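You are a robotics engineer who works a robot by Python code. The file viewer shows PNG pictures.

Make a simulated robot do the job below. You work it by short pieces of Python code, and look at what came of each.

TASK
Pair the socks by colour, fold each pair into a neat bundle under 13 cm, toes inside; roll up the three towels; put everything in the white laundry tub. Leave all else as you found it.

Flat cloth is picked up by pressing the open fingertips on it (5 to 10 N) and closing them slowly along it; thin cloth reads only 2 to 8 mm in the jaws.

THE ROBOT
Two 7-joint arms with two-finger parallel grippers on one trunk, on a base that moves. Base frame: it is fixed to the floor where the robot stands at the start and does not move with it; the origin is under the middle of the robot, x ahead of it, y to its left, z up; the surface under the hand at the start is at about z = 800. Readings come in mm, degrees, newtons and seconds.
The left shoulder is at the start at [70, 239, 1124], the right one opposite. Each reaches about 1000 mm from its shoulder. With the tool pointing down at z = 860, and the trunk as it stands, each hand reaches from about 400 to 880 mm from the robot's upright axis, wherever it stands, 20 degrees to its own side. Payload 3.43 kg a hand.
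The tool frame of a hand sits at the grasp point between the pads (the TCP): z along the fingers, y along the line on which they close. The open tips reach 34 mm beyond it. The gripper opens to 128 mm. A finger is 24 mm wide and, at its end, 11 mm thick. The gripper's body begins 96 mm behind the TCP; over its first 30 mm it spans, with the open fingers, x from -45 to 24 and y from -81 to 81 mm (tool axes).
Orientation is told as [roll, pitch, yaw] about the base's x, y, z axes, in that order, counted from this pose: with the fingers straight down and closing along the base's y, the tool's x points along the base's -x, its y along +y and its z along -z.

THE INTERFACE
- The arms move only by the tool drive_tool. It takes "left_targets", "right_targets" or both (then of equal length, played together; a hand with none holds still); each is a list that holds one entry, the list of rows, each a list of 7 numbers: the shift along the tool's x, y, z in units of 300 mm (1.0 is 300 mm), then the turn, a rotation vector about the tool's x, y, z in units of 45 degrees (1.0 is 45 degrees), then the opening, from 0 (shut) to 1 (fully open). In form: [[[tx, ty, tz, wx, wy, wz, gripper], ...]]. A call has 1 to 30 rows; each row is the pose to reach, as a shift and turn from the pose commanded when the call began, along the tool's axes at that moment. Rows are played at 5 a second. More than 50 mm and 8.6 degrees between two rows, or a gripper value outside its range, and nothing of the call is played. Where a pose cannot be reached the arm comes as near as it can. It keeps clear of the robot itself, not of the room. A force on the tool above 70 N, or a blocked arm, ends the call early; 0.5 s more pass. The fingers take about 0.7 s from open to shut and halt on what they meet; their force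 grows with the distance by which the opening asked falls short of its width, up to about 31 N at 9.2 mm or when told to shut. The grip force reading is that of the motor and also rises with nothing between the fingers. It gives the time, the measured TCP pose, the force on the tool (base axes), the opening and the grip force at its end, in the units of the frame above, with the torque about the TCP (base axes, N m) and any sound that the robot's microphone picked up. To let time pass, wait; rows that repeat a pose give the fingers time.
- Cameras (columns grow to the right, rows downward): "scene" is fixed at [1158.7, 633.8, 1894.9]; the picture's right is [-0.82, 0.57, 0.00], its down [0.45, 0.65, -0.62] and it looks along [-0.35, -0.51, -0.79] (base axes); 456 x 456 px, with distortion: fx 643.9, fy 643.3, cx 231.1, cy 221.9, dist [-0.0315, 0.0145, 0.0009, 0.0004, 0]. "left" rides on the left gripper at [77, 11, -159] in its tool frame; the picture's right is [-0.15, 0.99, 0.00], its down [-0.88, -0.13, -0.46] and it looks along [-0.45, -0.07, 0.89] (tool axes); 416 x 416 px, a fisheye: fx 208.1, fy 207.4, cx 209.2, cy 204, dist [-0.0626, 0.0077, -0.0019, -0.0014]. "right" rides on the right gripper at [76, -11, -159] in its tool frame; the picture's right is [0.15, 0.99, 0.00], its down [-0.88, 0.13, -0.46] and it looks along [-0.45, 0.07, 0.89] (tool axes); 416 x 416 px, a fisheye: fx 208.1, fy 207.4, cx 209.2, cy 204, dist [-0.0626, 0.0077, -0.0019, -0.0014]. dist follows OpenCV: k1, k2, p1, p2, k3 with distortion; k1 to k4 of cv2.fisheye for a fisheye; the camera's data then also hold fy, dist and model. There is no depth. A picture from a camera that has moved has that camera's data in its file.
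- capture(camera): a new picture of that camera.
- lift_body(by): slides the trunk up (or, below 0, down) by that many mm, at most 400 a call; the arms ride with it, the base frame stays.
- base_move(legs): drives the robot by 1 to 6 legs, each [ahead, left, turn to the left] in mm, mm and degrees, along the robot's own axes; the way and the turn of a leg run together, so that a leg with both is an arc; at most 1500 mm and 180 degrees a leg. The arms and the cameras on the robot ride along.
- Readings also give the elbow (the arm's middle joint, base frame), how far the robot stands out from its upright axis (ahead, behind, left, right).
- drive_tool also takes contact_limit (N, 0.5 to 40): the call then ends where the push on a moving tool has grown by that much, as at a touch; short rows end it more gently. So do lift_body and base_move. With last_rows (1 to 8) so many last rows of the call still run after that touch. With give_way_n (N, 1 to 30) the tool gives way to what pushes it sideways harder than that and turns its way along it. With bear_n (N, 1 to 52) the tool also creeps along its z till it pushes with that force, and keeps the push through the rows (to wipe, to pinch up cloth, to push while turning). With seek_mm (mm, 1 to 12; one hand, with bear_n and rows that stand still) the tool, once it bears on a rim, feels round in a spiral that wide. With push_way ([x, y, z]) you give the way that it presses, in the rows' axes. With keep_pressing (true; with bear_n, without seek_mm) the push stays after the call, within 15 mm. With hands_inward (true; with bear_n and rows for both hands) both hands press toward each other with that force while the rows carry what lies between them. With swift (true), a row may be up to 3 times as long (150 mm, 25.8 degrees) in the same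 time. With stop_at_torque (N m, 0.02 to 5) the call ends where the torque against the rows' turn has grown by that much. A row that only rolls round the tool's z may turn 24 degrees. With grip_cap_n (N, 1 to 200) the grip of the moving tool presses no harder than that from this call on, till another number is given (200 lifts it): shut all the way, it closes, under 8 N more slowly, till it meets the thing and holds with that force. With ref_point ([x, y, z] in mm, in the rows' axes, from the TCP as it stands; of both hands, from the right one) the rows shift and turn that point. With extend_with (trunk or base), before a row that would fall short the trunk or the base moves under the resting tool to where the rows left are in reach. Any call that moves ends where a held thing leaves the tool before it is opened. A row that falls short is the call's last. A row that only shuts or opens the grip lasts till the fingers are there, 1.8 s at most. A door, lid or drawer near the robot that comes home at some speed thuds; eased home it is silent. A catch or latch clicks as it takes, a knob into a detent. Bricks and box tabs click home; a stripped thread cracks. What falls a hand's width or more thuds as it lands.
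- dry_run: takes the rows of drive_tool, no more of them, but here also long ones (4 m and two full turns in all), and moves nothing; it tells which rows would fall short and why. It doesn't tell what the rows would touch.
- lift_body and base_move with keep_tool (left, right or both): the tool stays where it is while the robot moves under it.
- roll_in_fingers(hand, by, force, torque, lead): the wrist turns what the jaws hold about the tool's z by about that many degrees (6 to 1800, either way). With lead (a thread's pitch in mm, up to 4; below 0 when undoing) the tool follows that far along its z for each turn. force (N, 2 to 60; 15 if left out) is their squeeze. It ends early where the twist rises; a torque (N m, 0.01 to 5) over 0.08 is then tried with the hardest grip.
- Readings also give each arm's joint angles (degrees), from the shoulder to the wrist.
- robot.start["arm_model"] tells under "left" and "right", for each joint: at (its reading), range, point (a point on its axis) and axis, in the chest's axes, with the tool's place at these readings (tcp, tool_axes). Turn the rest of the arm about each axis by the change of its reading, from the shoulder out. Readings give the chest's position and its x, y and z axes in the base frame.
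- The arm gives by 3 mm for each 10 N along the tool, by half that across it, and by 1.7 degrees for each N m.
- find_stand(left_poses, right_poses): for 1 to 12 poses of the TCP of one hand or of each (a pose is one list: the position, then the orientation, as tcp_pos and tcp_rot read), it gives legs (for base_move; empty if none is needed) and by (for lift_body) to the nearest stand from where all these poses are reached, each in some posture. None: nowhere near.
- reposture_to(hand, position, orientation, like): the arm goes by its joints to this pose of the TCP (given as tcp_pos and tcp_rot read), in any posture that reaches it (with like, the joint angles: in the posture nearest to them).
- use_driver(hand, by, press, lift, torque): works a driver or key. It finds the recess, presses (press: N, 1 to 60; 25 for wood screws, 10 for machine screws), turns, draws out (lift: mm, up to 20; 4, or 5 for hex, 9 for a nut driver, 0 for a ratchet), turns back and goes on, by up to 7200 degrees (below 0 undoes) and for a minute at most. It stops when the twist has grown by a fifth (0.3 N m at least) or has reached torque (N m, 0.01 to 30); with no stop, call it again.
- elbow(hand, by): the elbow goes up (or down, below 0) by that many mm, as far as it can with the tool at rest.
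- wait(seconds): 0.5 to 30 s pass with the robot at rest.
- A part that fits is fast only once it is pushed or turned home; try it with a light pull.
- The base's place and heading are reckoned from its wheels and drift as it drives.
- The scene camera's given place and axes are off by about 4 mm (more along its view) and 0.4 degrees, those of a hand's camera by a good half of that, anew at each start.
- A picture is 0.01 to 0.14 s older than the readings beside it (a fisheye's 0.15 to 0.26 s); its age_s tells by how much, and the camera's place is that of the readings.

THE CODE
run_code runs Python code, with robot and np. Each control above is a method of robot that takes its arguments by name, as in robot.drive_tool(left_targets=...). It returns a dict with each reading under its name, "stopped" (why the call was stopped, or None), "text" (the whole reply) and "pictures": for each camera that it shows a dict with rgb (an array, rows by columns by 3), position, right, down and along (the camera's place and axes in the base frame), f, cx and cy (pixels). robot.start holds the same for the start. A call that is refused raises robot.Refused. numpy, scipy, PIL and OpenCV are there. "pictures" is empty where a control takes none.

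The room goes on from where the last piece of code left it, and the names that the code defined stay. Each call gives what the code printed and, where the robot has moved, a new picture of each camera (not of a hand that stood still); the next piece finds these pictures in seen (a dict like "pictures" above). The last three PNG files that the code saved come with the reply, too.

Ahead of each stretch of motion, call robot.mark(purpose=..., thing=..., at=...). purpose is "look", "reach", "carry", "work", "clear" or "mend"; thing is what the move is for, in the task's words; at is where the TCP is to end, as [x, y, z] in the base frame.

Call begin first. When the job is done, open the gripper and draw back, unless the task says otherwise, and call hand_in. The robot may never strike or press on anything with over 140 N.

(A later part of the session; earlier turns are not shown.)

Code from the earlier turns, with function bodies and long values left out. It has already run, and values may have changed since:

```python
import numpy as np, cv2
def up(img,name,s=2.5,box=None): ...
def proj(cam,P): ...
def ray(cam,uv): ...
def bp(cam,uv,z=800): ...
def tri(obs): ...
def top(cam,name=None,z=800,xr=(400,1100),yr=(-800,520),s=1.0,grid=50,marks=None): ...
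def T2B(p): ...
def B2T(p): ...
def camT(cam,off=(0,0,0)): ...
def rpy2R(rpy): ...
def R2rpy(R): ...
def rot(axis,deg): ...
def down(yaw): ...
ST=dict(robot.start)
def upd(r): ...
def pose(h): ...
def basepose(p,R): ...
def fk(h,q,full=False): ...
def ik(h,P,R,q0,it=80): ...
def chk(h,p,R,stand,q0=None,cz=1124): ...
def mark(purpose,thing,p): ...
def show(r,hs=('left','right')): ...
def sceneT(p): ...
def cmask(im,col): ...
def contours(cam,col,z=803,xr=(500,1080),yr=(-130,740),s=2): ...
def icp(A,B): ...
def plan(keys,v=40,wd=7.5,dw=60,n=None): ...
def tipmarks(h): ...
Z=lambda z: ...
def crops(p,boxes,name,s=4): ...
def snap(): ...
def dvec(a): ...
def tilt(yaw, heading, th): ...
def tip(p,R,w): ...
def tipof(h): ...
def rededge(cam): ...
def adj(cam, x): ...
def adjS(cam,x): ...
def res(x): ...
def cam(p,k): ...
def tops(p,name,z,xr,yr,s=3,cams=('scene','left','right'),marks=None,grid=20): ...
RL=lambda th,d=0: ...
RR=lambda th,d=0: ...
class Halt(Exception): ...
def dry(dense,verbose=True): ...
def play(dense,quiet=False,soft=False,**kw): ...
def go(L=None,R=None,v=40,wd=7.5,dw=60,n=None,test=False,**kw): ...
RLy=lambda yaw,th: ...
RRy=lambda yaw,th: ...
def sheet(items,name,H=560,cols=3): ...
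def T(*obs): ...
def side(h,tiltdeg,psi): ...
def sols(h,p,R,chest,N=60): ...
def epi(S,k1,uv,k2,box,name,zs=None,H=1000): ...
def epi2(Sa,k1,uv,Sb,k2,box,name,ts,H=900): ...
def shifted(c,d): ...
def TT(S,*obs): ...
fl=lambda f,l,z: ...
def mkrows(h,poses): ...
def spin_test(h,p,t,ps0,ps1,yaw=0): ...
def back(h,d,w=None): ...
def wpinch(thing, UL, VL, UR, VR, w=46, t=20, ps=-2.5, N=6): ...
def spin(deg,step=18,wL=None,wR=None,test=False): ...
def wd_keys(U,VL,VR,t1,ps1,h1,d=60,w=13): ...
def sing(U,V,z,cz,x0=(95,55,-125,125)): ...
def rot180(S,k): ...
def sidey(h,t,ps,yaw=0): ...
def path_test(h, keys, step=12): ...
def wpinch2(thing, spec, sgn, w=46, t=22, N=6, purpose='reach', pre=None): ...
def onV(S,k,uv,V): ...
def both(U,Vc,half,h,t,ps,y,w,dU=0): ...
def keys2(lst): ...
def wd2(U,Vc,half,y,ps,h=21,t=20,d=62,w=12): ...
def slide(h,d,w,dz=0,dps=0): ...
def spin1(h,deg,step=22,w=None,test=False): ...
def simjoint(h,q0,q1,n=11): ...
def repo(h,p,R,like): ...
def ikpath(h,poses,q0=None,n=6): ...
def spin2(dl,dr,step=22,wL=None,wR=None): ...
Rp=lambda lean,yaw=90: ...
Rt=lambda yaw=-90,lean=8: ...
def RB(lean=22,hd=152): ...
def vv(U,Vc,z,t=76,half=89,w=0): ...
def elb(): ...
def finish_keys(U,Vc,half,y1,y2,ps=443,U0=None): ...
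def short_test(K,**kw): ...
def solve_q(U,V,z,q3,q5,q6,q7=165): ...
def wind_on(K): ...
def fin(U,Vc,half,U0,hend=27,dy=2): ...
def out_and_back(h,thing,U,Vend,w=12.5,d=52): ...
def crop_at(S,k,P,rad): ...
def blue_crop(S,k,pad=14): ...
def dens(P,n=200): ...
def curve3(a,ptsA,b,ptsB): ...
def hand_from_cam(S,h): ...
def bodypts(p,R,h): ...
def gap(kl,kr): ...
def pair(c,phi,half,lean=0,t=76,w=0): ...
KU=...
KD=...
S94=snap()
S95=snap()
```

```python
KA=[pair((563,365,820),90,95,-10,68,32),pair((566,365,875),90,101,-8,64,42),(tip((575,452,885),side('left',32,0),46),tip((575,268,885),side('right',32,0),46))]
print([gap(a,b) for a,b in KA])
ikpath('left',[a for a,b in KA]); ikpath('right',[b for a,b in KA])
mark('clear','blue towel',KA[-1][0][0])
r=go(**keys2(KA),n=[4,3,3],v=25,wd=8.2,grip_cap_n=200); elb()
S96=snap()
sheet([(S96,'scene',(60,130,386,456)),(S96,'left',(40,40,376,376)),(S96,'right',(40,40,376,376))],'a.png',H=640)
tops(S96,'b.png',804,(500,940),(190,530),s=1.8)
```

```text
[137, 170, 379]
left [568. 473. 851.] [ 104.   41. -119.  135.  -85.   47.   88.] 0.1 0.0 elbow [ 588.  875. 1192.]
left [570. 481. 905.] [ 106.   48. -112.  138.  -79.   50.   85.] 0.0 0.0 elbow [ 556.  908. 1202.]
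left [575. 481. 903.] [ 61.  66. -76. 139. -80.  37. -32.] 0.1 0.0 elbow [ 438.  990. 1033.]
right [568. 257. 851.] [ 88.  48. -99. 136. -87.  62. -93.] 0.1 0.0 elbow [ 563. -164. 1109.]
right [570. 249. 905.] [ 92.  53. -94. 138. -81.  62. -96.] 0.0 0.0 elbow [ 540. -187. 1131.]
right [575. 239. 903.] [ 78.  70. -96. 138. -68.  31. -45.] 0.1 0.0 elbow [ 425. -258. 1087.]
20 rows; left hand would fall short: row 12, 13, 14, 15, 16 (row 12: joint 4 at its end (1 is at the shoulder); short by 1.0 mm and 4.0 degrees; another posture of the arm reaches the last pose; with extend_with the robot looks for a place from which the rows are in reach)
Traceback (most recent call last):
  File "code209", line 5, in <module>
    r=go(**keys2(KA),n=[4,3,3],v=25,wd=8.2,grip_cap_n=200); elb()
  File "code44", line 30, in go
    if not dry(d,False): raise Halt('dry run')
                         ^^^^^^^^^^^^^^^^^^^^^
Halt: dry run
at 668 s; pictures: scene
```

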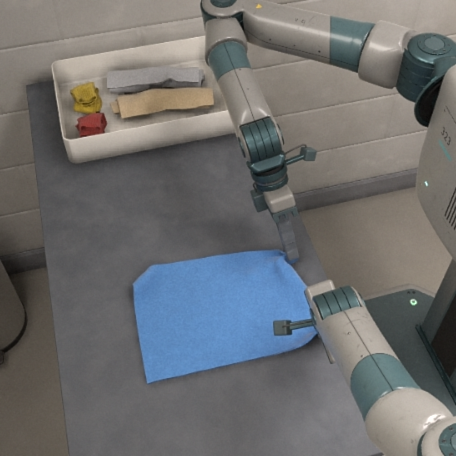

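```python
KA=[pair((563,365,820),90,95,-10,68,32),pair((588,365,872),90,101,-12,64,42),(tip((612,456,885),side('left',46,42),46),tip((608,266,885),side('right',46,-42),46)),(tip((596,452,872),side('left',26,0),46),tip((596,266,872),side('right',26,0),46))]
print(short_test(KA,v=25))
mark('clear','blue towel',KA[-1][0][0])
r=go(**keys2(KA),n=[4,3,3,3],v=25,wd=8.2,grip_cap_n=200); elb()
S96=snap()
sheet([(S96,'scene',(60,130,386,456)),(S96,'left',(40,40,376,376)),(S96,'right',(40,40,376,376))],'a.png',H=640)
tops(S96,'b.png',804,(500,940),(190,530),s=1.8)
```

```text
(16, 'every row is in reach')
t 673.0 stopped None
  left [596.2 483.  886.5] [-0.1 64.2 90. ] w 44.8 g 0.0 F [-1.   2.2  1.6] q [ 76.  67. -98. 134. -59.  24. -57.]
  right [595.9 234.7 886.8] [  0.2  64.1 -90. ] w 45.2 g 0.1 F [-0.5  1.5 -0.8] q [ 73.  70. -94. 133. -54.  28. -62.]
{'left_elbow': array([ 448.,  991., 1066.]), 'right_elbow': array([ 424., -261., 1065.])}
at 673 s; pictures: scene, right, left, a.png, b.png
```

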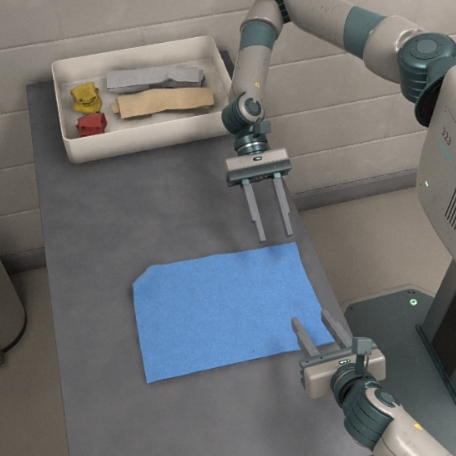

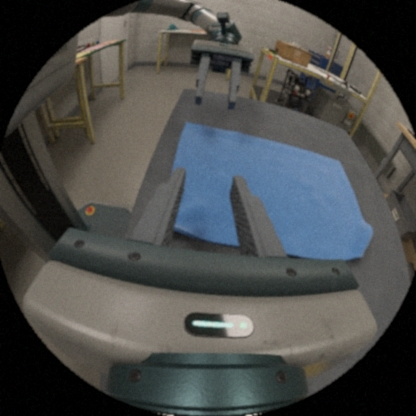

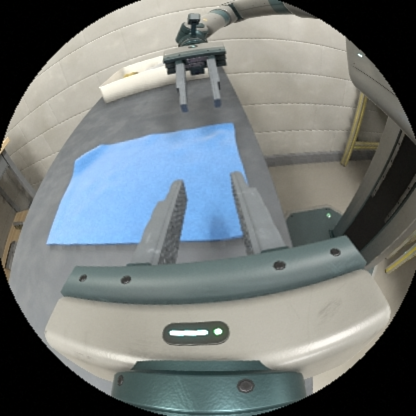

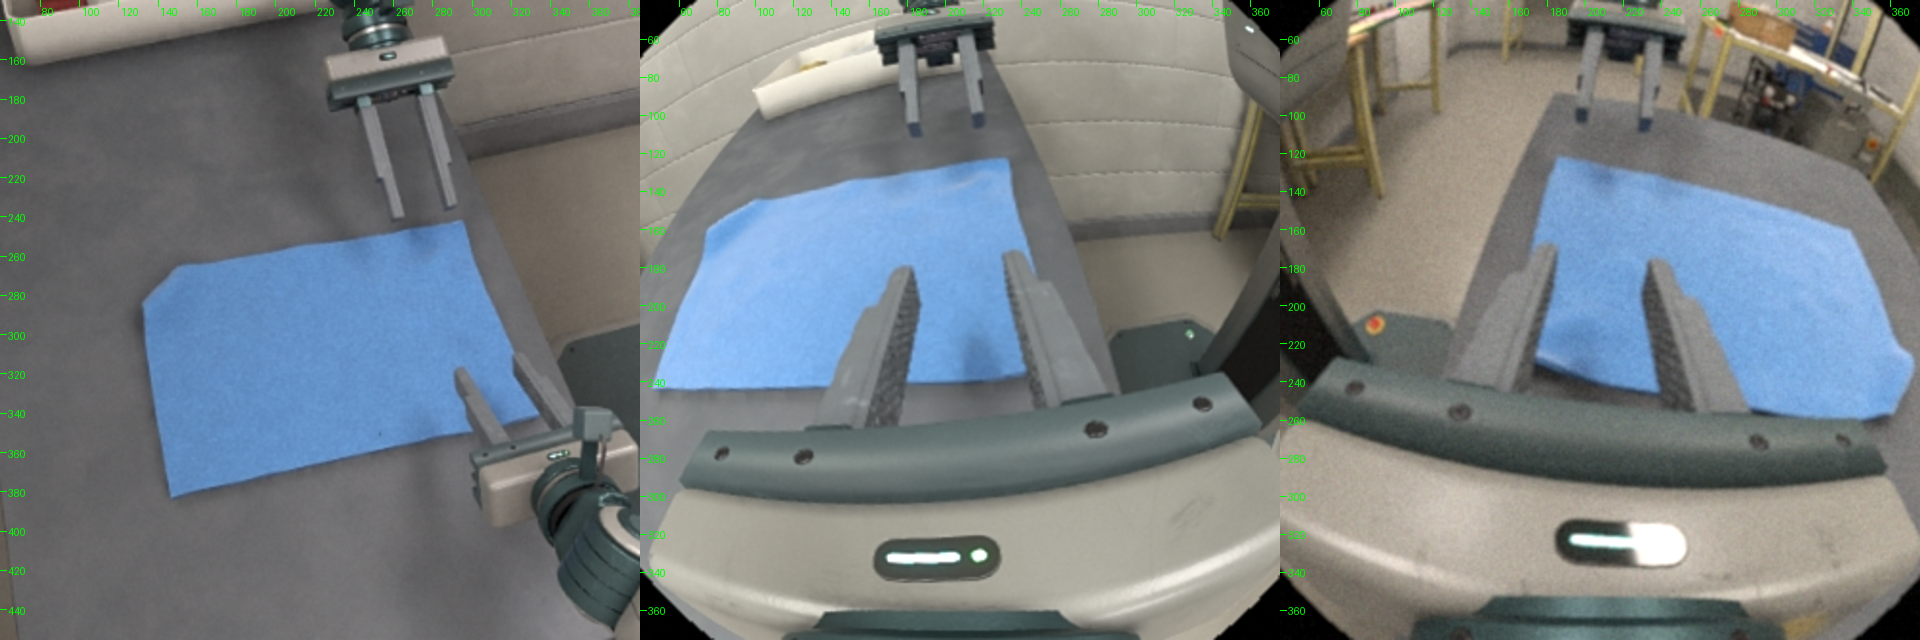

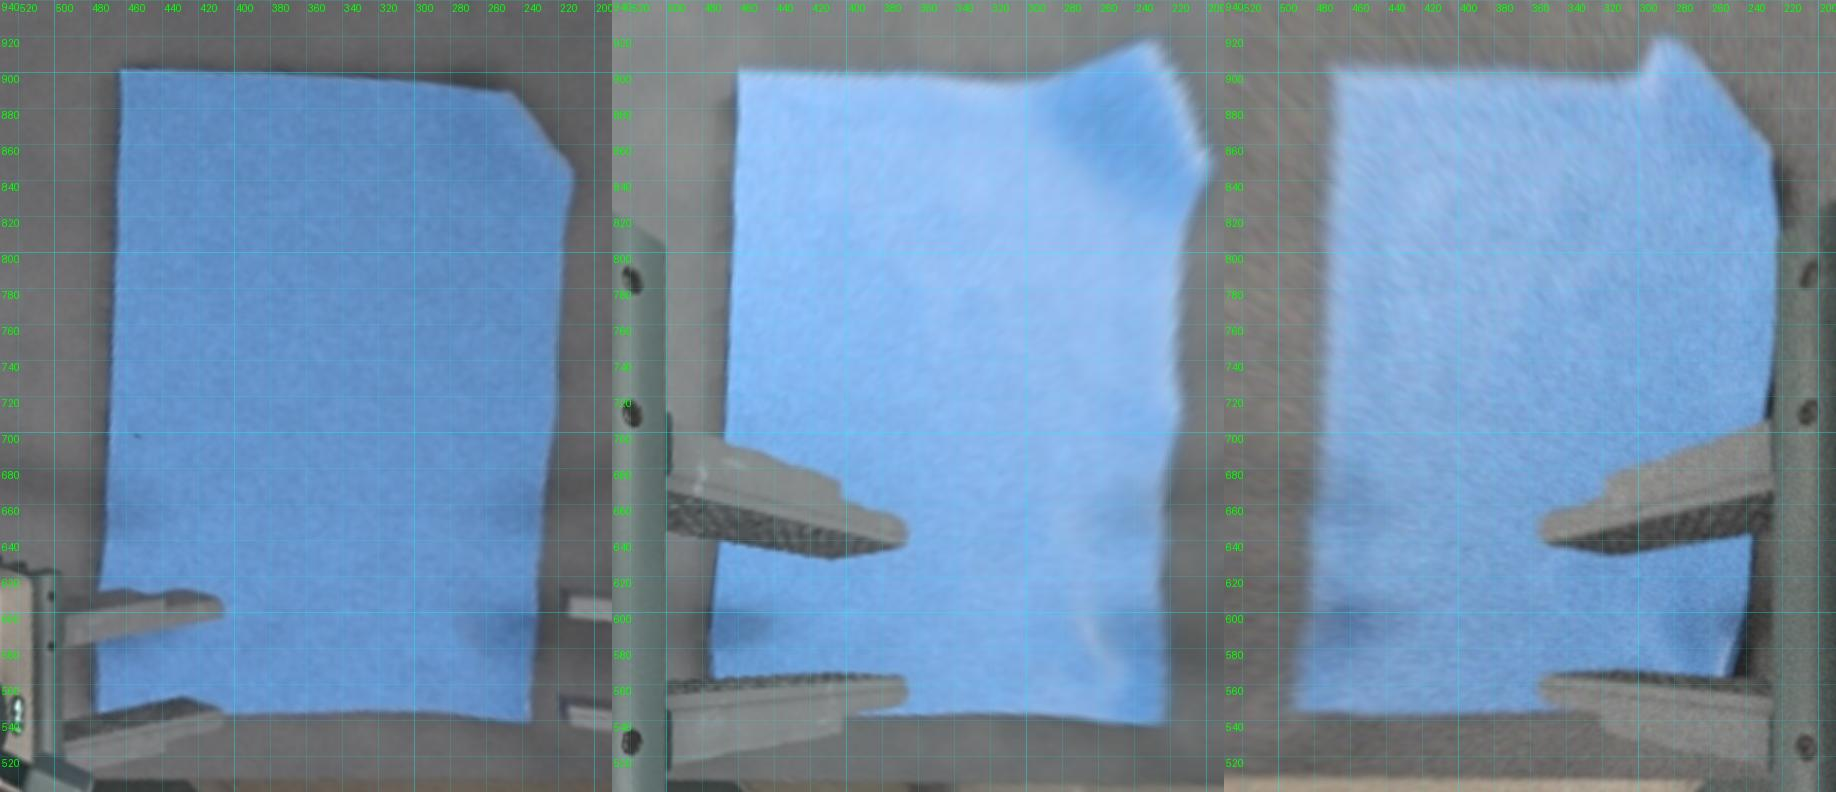

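```python
r=wpinch2('blue towel',{'left':(578,449,0),'right':(576,267,0)},-1,t=21)
S97=snap()
sheet([(S97,'scene',(100,170,386,456)),(S97,'left',(120,90,300,270)),(S97,'right',(120,90,300,270))],'a.png',H=640)
print(tipof('left'),tipof('right'))
```

```text
t 682.5 stopped None
  left [570.1 480.4 826.1] [-6.5 69.  83.1] w 4.0 g 30.6 F [-1.3  2.8  5.3] q [ 58.  67. -92. 131. -51.  21. -79.]
  right [569.1 235.4 825.2] [  7.7  69.5 -81.6] w 8.6 g 8.9 F [-1.9  1.4  6. ] q [ 56.  70. -90. 130. -43.  25. -88.]
[570.11724686 448.66642132 813.99381351] [569.01694116 267.29206526 813.40031254]
at 683 s; pictures: scene, right, left, a.png
```

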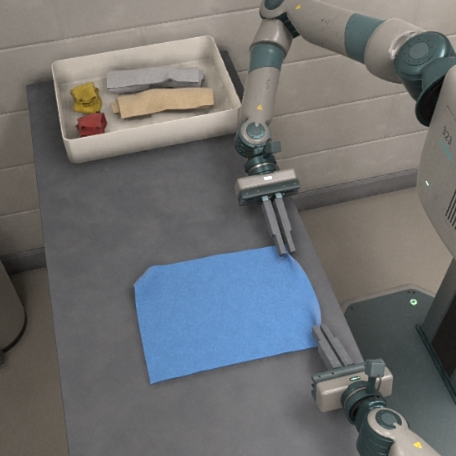

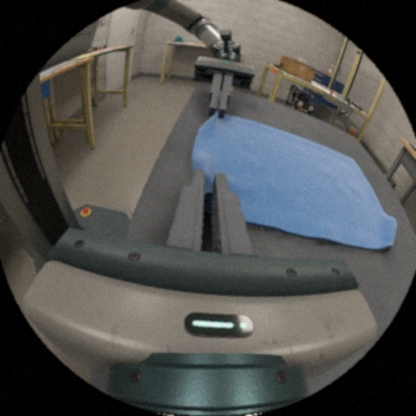

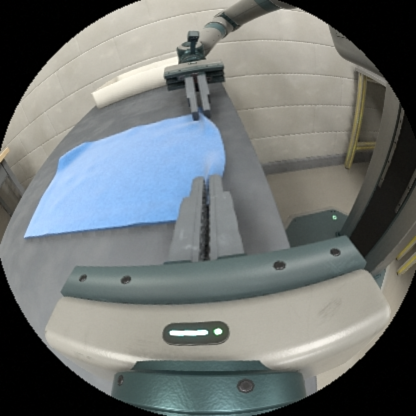

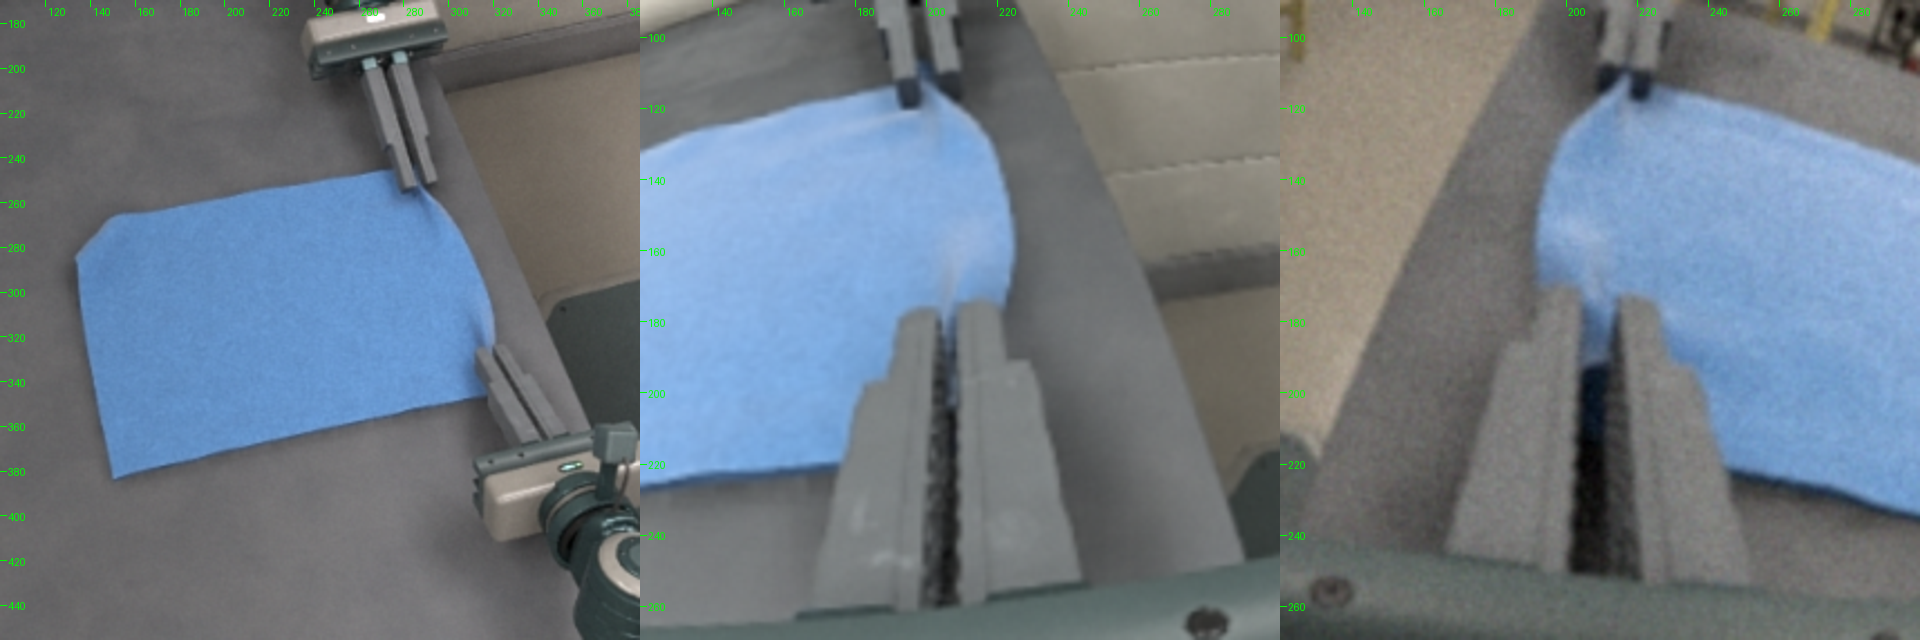

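```python
mark('reach','blue towel',pose('right')[0])
r=upd(robot.drive_tool(right_targets=[[[0,0,0,0,0,0,4/128],[0,0,0,0,0,0,0.0],[0,0,0,0,0,0,0.0]]])); show(r,['right'])
```

```text
t 685.0 stopped None
  right [569.6 235.7 825.8] [  7.2  69.3 -82.1] w 4.2 g 30.9 F [-1.8  1.1  1.1] q [ 56.  70. -90. 130. -44.  25. -88.]
at 685 s; pictures: scene, right
```

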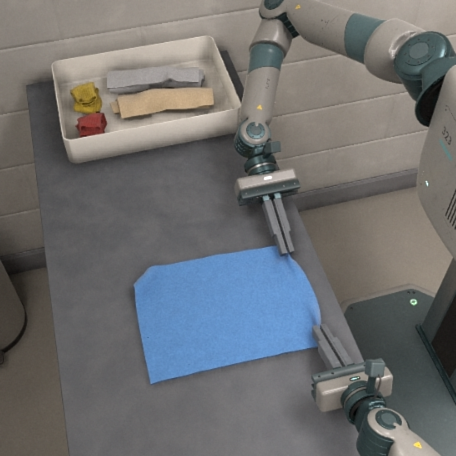

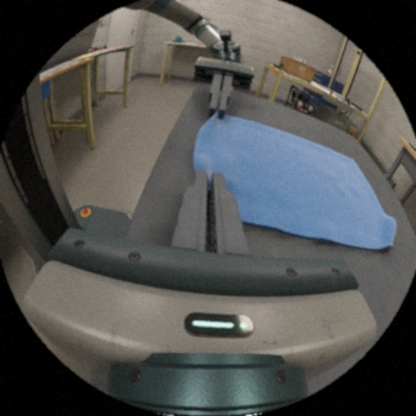

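```python
Vc,half=358,90.5
K=[both(612,Vc,half+1,58,15,8,0,0),both(672,Vc,half+3,104,8,40,0,0)]
mark('work','blue towel',K[-1][0][0])
go(**keys2(K),v=28,wd=8.2,quiet=True)
r=spin(260,step=19)
K=fin(642,Vc,half+3,673)
print(short_test(K))
S98=snap()
sheet([(S98,'scene',(100,170,386,456)),(S98,'left',(90,60,330,300)),(S98,'right',(90,60,330,300))],'a.png',H=620)
```

```text
t 690.9 stopped None
  left [672.1 485.2 907.4] [-80.9  29.3   4.6] w 3.8 g 31.3 F [-1.8  4.3  0.5] q [  99.   55. -135.  117.   30.   36.  156.]
  right [671.1 231.5 904.6] [80.4 29.6 -5. ] w 4.0 g 31.2 F [-0.9  1.6 -1.9] q [ 101.   58. -137.  116.   26.   39.  159.]
{'left_elbow': array([ 522.,  948., 1143.]), 'right_elbow': array([ 506., -218., 1145.])}
(19, 'every row is in reach')
at 691 s; pictures: scene, right, left, a.png
```

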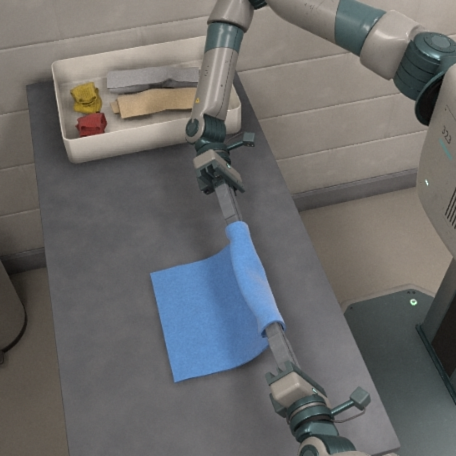

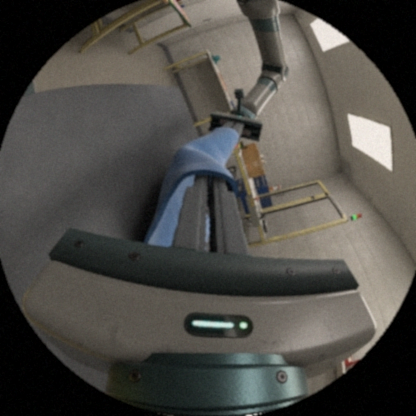

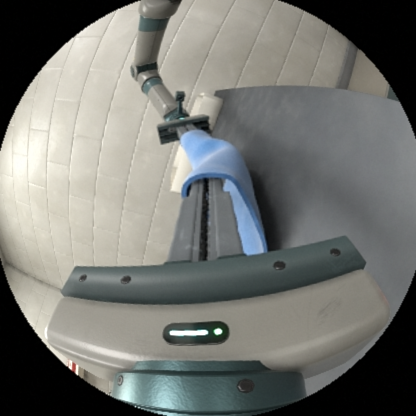

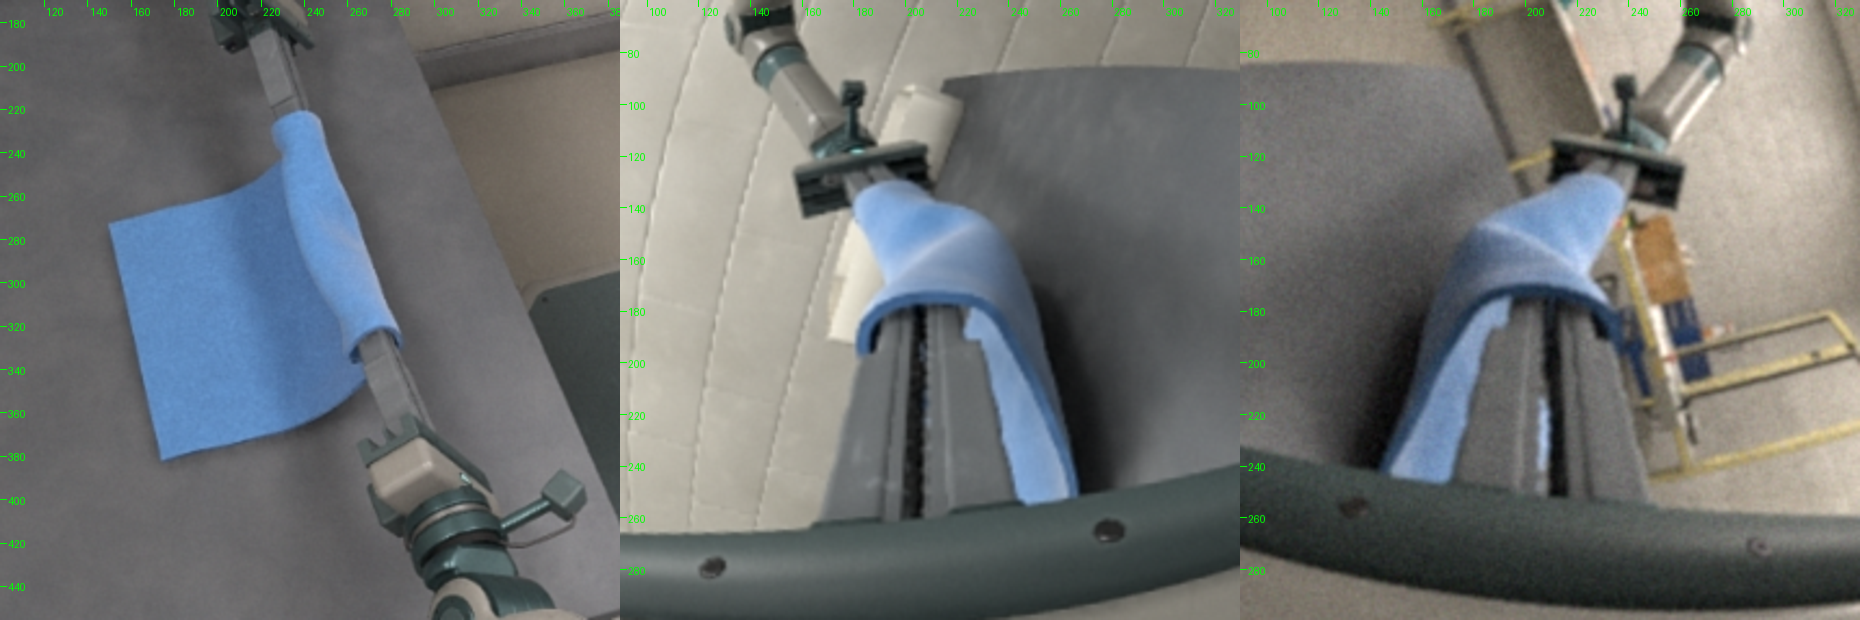

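```python
mark('work','blue towel',K[-1][0][0])
print(wind_on(K))
S99=snap()
sheet([(S99,'scene',(130,170,400,440)),(S99,'left',(90,60,330,300)),(S99,'right',(90,60,330,300))],'a.png',H=620)
tops(S99,'b.png',830,(540,860),(160,540),s=1.6)
```

```text
t 694.8 stopped None
  left [638.2 477.2 859.6] [ 53.7  50.2 171.2] w 3.6 g 30.8 F [-2.   2.8  0.8] q [  93.   61. -130.  137.  137.   12.  144.]
  right [638.2 237.9 861.1] [ -53.8   50.3 -171.4] w 4.0 g 31.3 F [-0.8  1.9 -1.7] q [  98.   64. -135.  136.  116.   10.  164.]
{'left_elbow': array([ 490.,  971., 1112.]), 'right_elbow': array([ 469., -243., 1125.])}
t 696.7 stopped None
  left [632.3 474.8 844.3] [  60.7    8.5 -165.8] w 3.6 g 30.6 F [-2.1  2.1  1.3] q [  97.   58. -134.  137.  164.   12.  166.]
  right [632.1 241.6 843.4] [-60.9   8.5 165.7] w 4.0 g 30.5 F [-0.3  1.9 -1. ] q [ 100.   61. -136.  136.  156.    8.  172.]
{'left_elbow': array([ 507.,  959., 1128.]), 'right_elbow': array([ 484., -233., 1133.])}
True
at 697 s; pictures: scene, right, left, a.png, b.png
```

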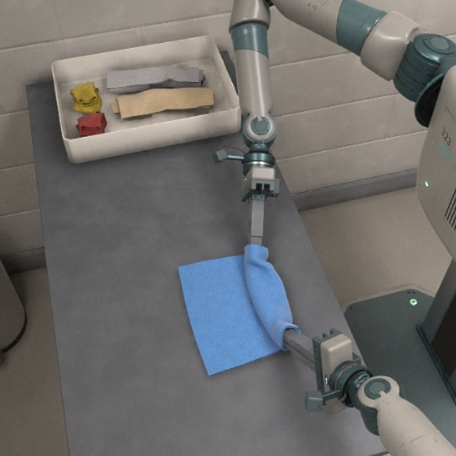

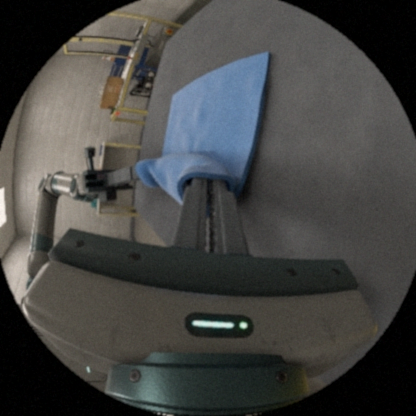

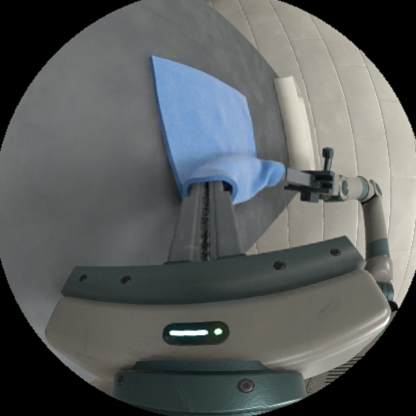

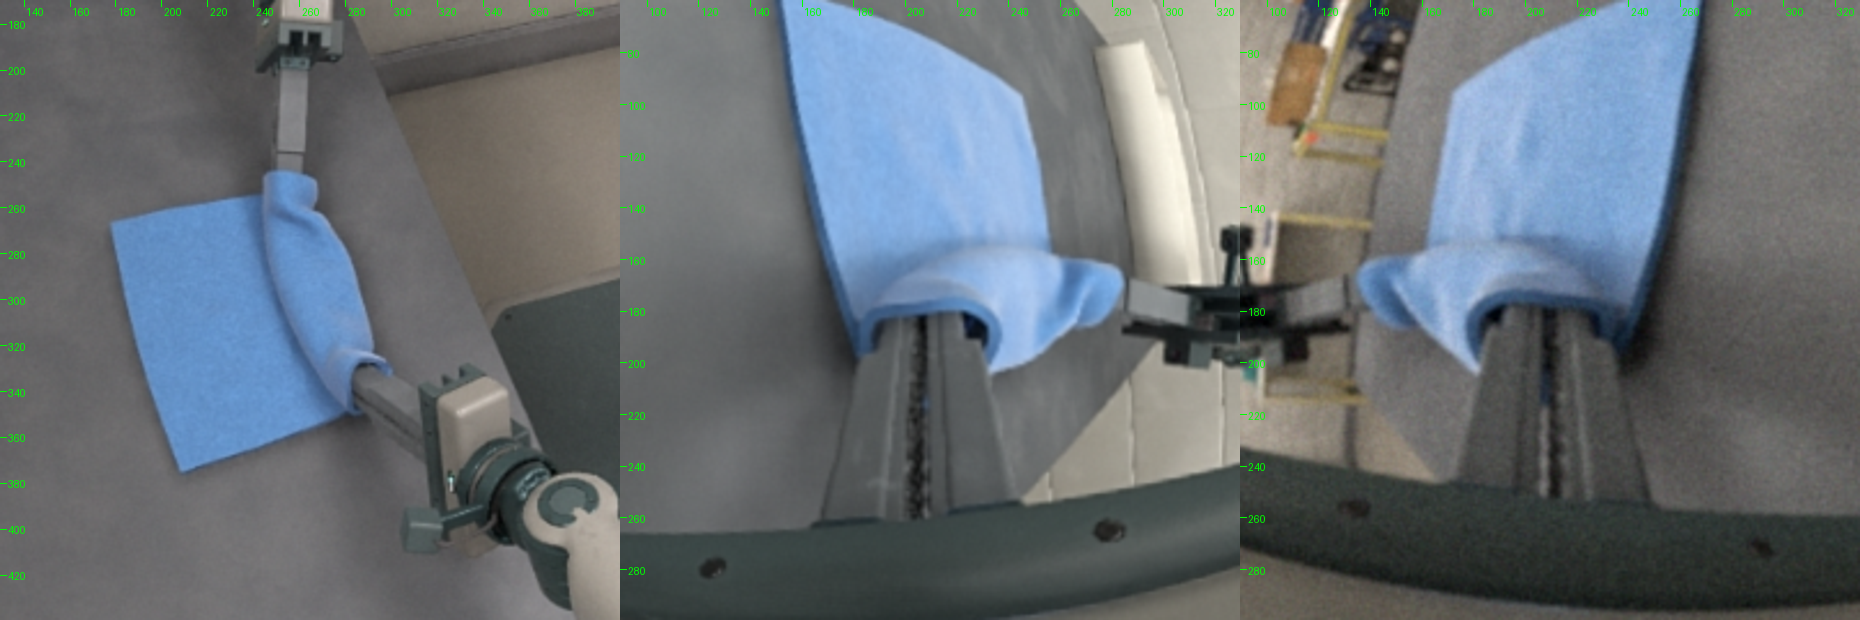

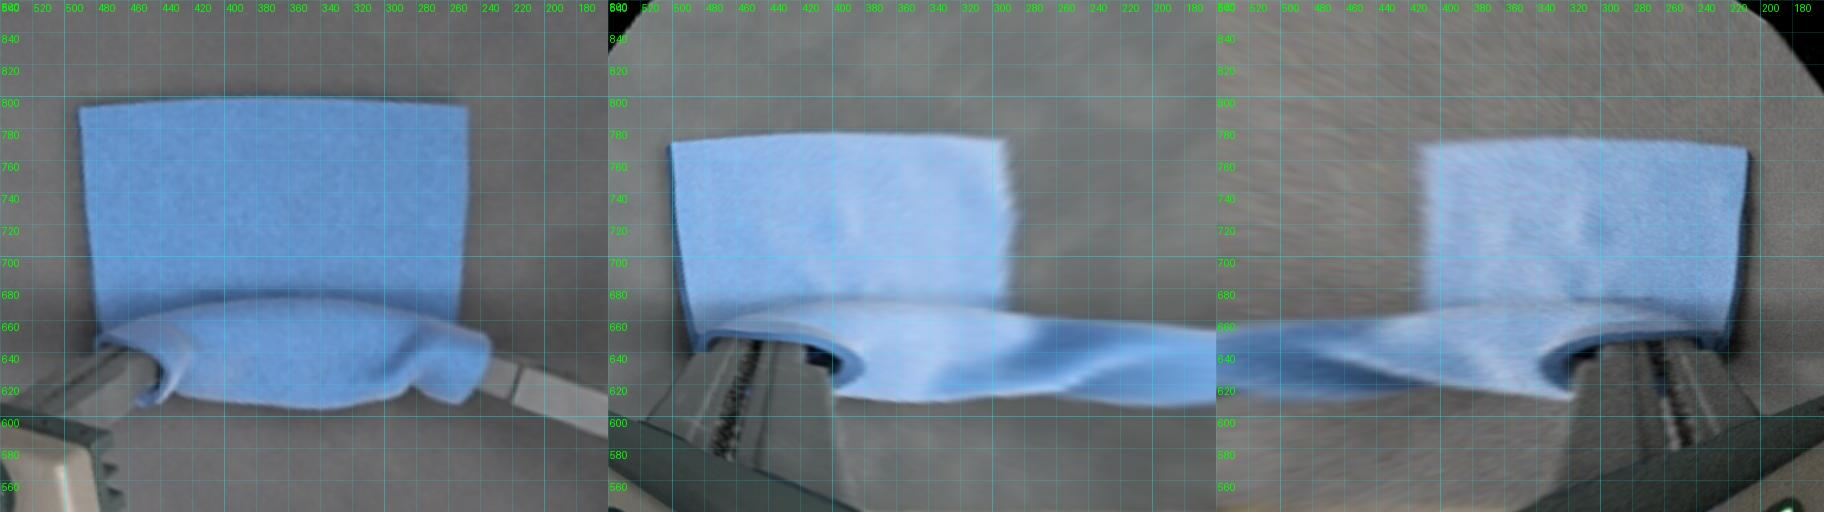

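```python
pB,RB_,qB=out_and_back('right','blue towel',638,238)
simjoint('right',ST['right_joint angles'],qB,n=6)
S100=snap()
sheet([(S100,'scene',(130,170,400,440)),(S100,'left',(100,40,340,280)),(S100,'right',(90,60,330,300))],'a.png',H=620)
tops(S100,'b.png',830,(540,860),(160,540),s=1.6)
```

```text
t 699.9 stopped None
  right [618.8 176.7 899.5] [-61.5  26.9 175.8] w 29.8 g 0.1 F [-0.7  1.6 -1.9] q [ 112.   77. -140.  137.  145.  -10.  163.]
right [638. 196. 897.] [  78.   71. -102.  121.  -26.   35.  -92.] 0.1 0.0 elbow [ 420. -261. 1085.]
0.0 tip [628. 206. 885.] minz 852 elb [ 378. -281. 1138.]
0.2 tip [695. 190. 891.] minz 865 elb [ 390. -278. 1130.]
0.4 tip [730. 197. 930.] minz 878 elb [ 401. -274. 1119.]
0.6 tip [719. 219. 959.] minz 883 elb [ 410. -271. 1107.]
0.8 tip [677. 236. 944.] minz 872 elb [ 418. -267. 1092.]
1.0 tip [642. 225. 876.] minz 865 elb [ 424. -264. 1076.]
at 700 s; pictures: scene, right, a.png, b.png
```

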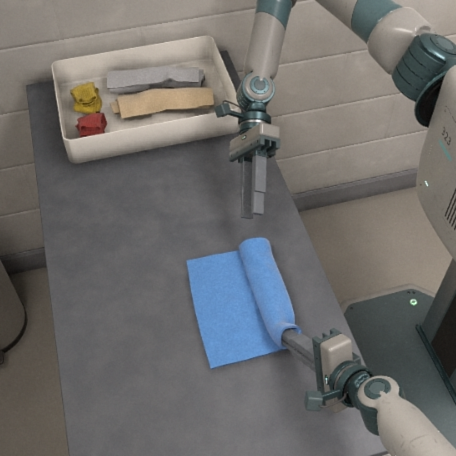

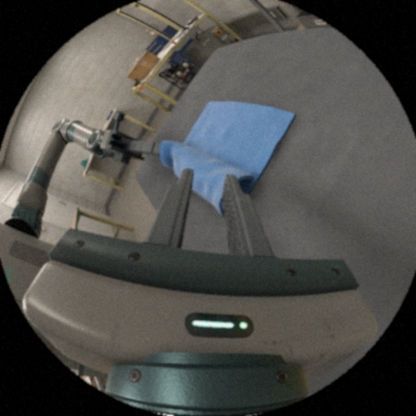

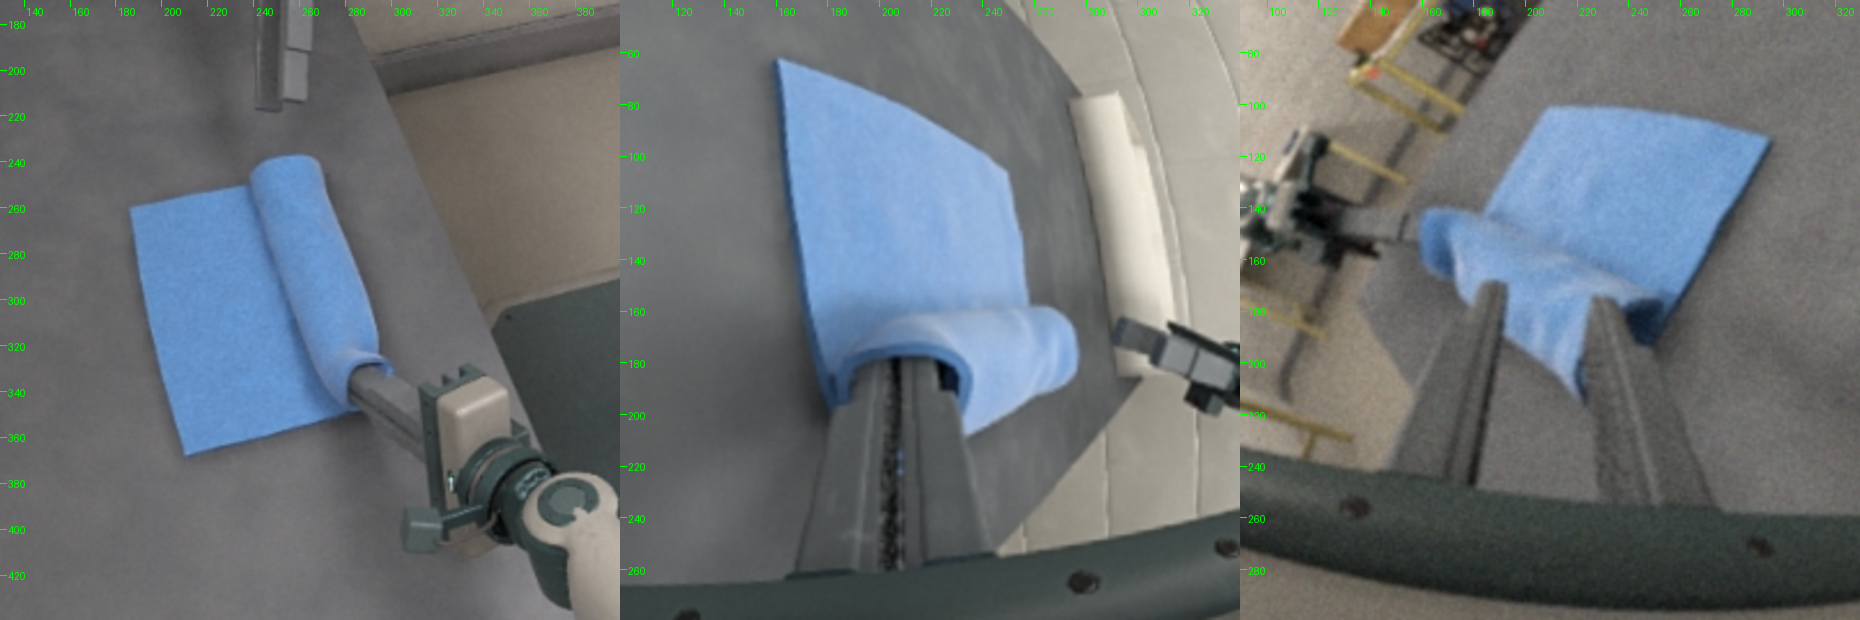

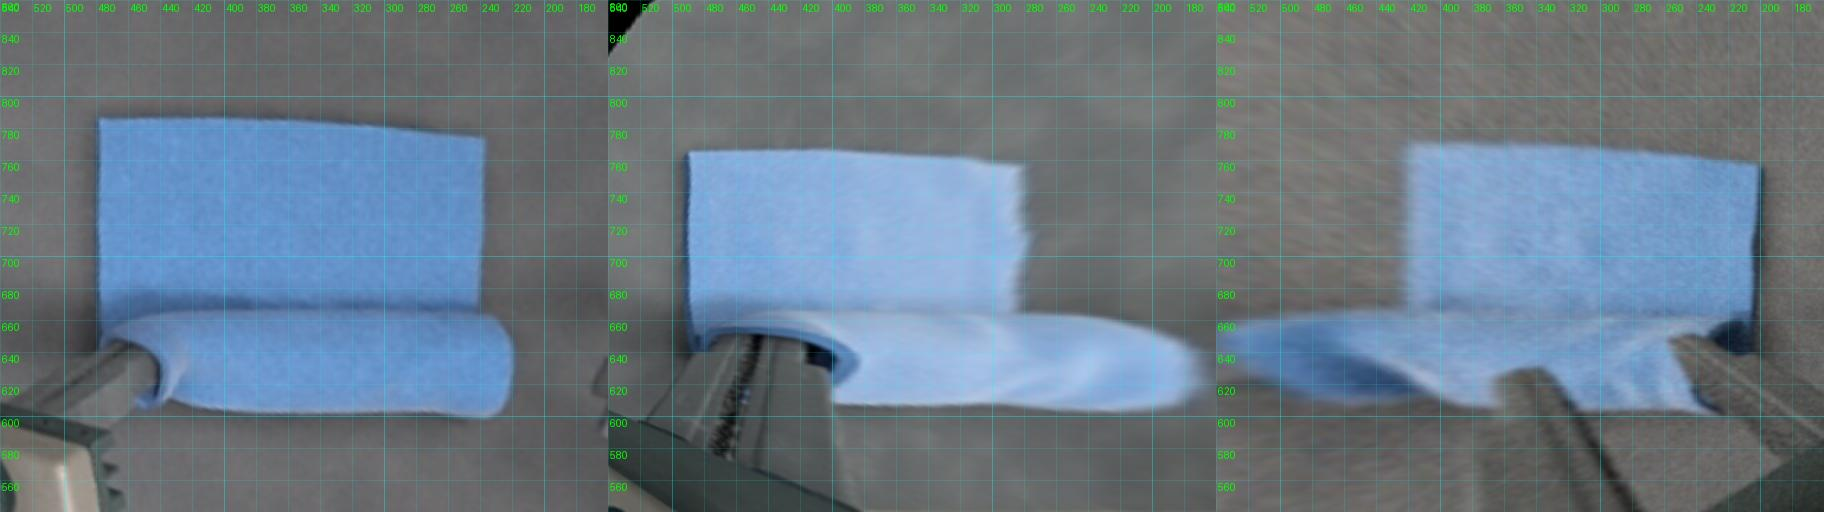

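```python
Rr=side('right',20,0)
pB,RB_,_=tip((634,228,885),Rr,30)
mark('reach','blue towel',tip((633,259,817),Rr,0)[0])
r=repo('right',pB,RB_,qB)
K=[tip((633,251,858),Rr,86),tip((633,259,817),Rr,86),tip((633,259,817),Rr,20)]
go(R=K,n=[3,3,5],v=25,quiet=True)
r=go(R=[(None,None,0)],n=[1])
S101=snap()
sheet([(S101,'scene',(130,170,400,440)),(S101,'left',(100,40,340,280)),(S101,'right',(90,60,330,300))],'a.png',H=620)
```

```text
t 706.2 stopped None
  right [633.9 196.2 897. ] [ -0.1  70.1 -90.2] w 29.8 g 0.0 F [-0.8  1.6 -1.3] q [ 76.  72. -98. 123. -29.  35. -88.]
{'left_elbow': array([ 508.,  959., 1127.]), 'right_elbow': array([ 414., -267., 1075.])}
t 721.1 stopped None
  right [632.6 227.7 828.5] [  0.1  70.2 -89.8] w 8.4 g 30.8 F [-1.8  1.6  0.4] q [ 66.  66. -97. 120. -30.  30. -94.]
at 721 s; pictures: scene, right, a.png
```

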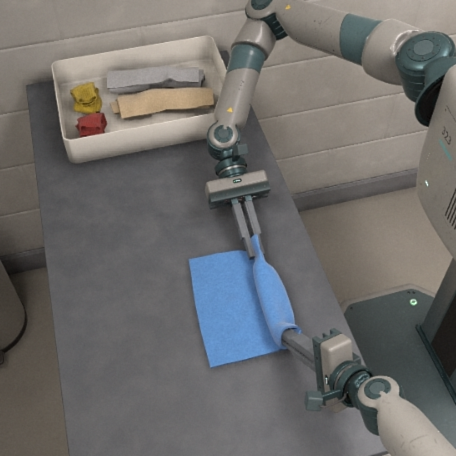

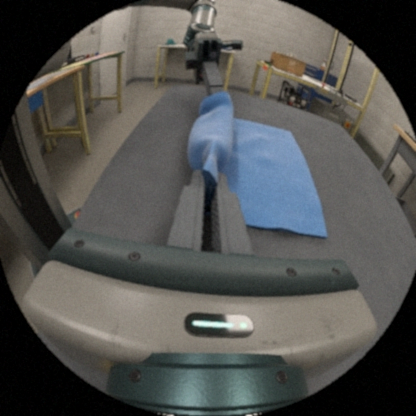

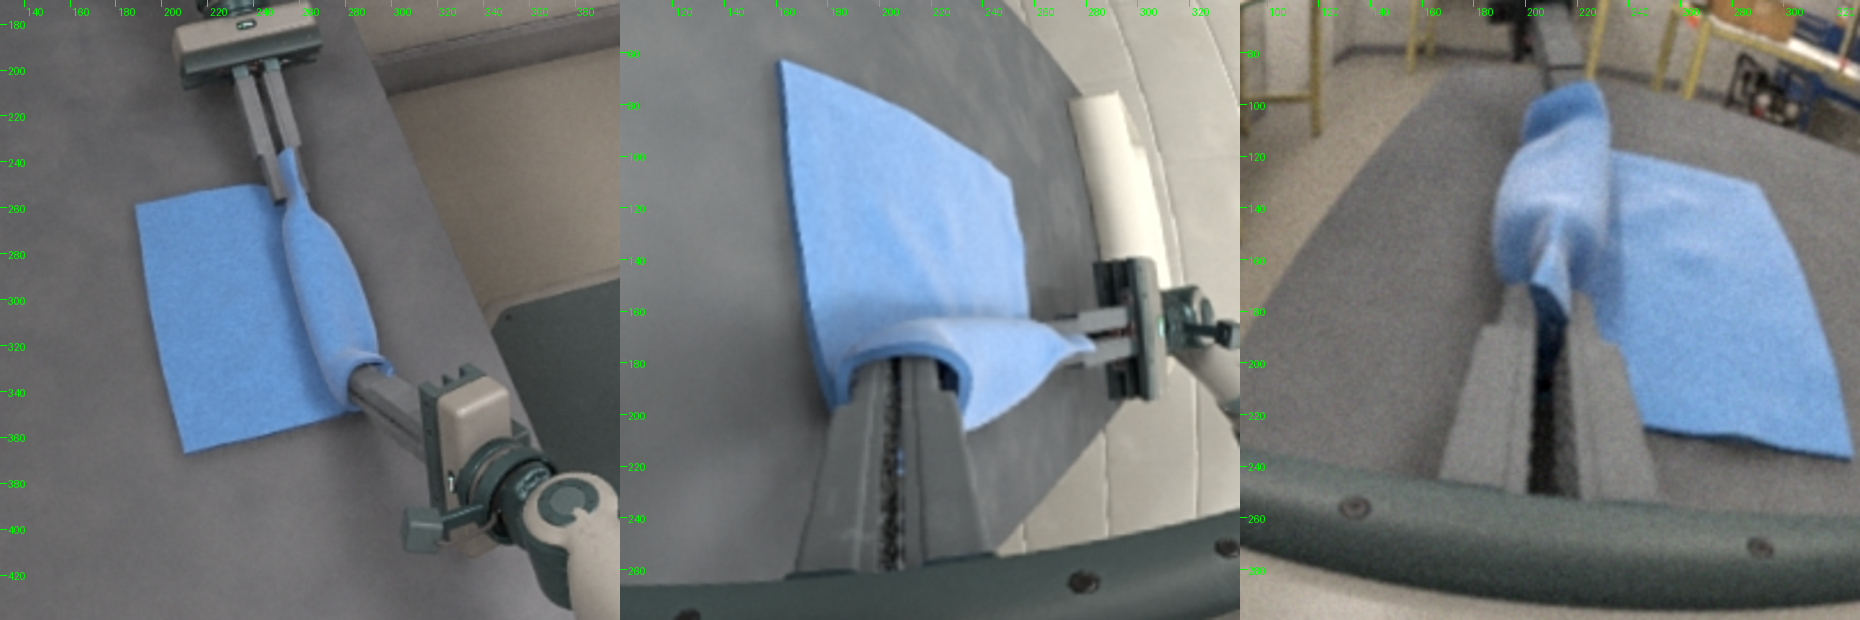

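```python
pB,RB_,qB=out_and_back('left','blue towel',633,470)
simjoint('left',ST['left_joint angles'],qB,n=6)
S102=snap()
sheet([(S102,'scene',(130,170,400,440)),(S102,'left',(100,40,340,280)),(S102,'right',(90,60,330,300))],'a.png',H=620)
tops(S102,'b.png',830,(540,860),(160,540),s=1.6)
```

```text
t 724.0 stopped None
  left [618.  540.4 899.2] [  61.6   26.9 -175.7] w 30.2 g 0.0 F [-3.   2.8  0.6] q [ 111.   72. -141.  139.  153.   -3.  155.]
left [633. 512. 897.] [  80.   67. -104.  124.  -28.   29.  -88.] 0.0 0.0 elbow [ 446.  995. 1083.]
0.0 tip [628. 511. 885.] minz 852 elb [ 408. 1011. 1149.]
0.2 tip [679. 514. 896.] minz 870 elb [ 420. 1007. 1138.]
0.4 tip [704. 501. 929.] minz 876 elb [ 430. 1003. 1125.]
0.6 tip [692. 480. 953.] minz 880 elb [ 439.  999. 1110.]
0.8 tip [658. 467. 938.] minz 870 elb [ 445.  996. 1094.]
1.0 tip [637. 477. 878.] minz 867 elb [ 450.  992. 1076.]
at 724 s; pictures: scene, left, a.png, b.png
```

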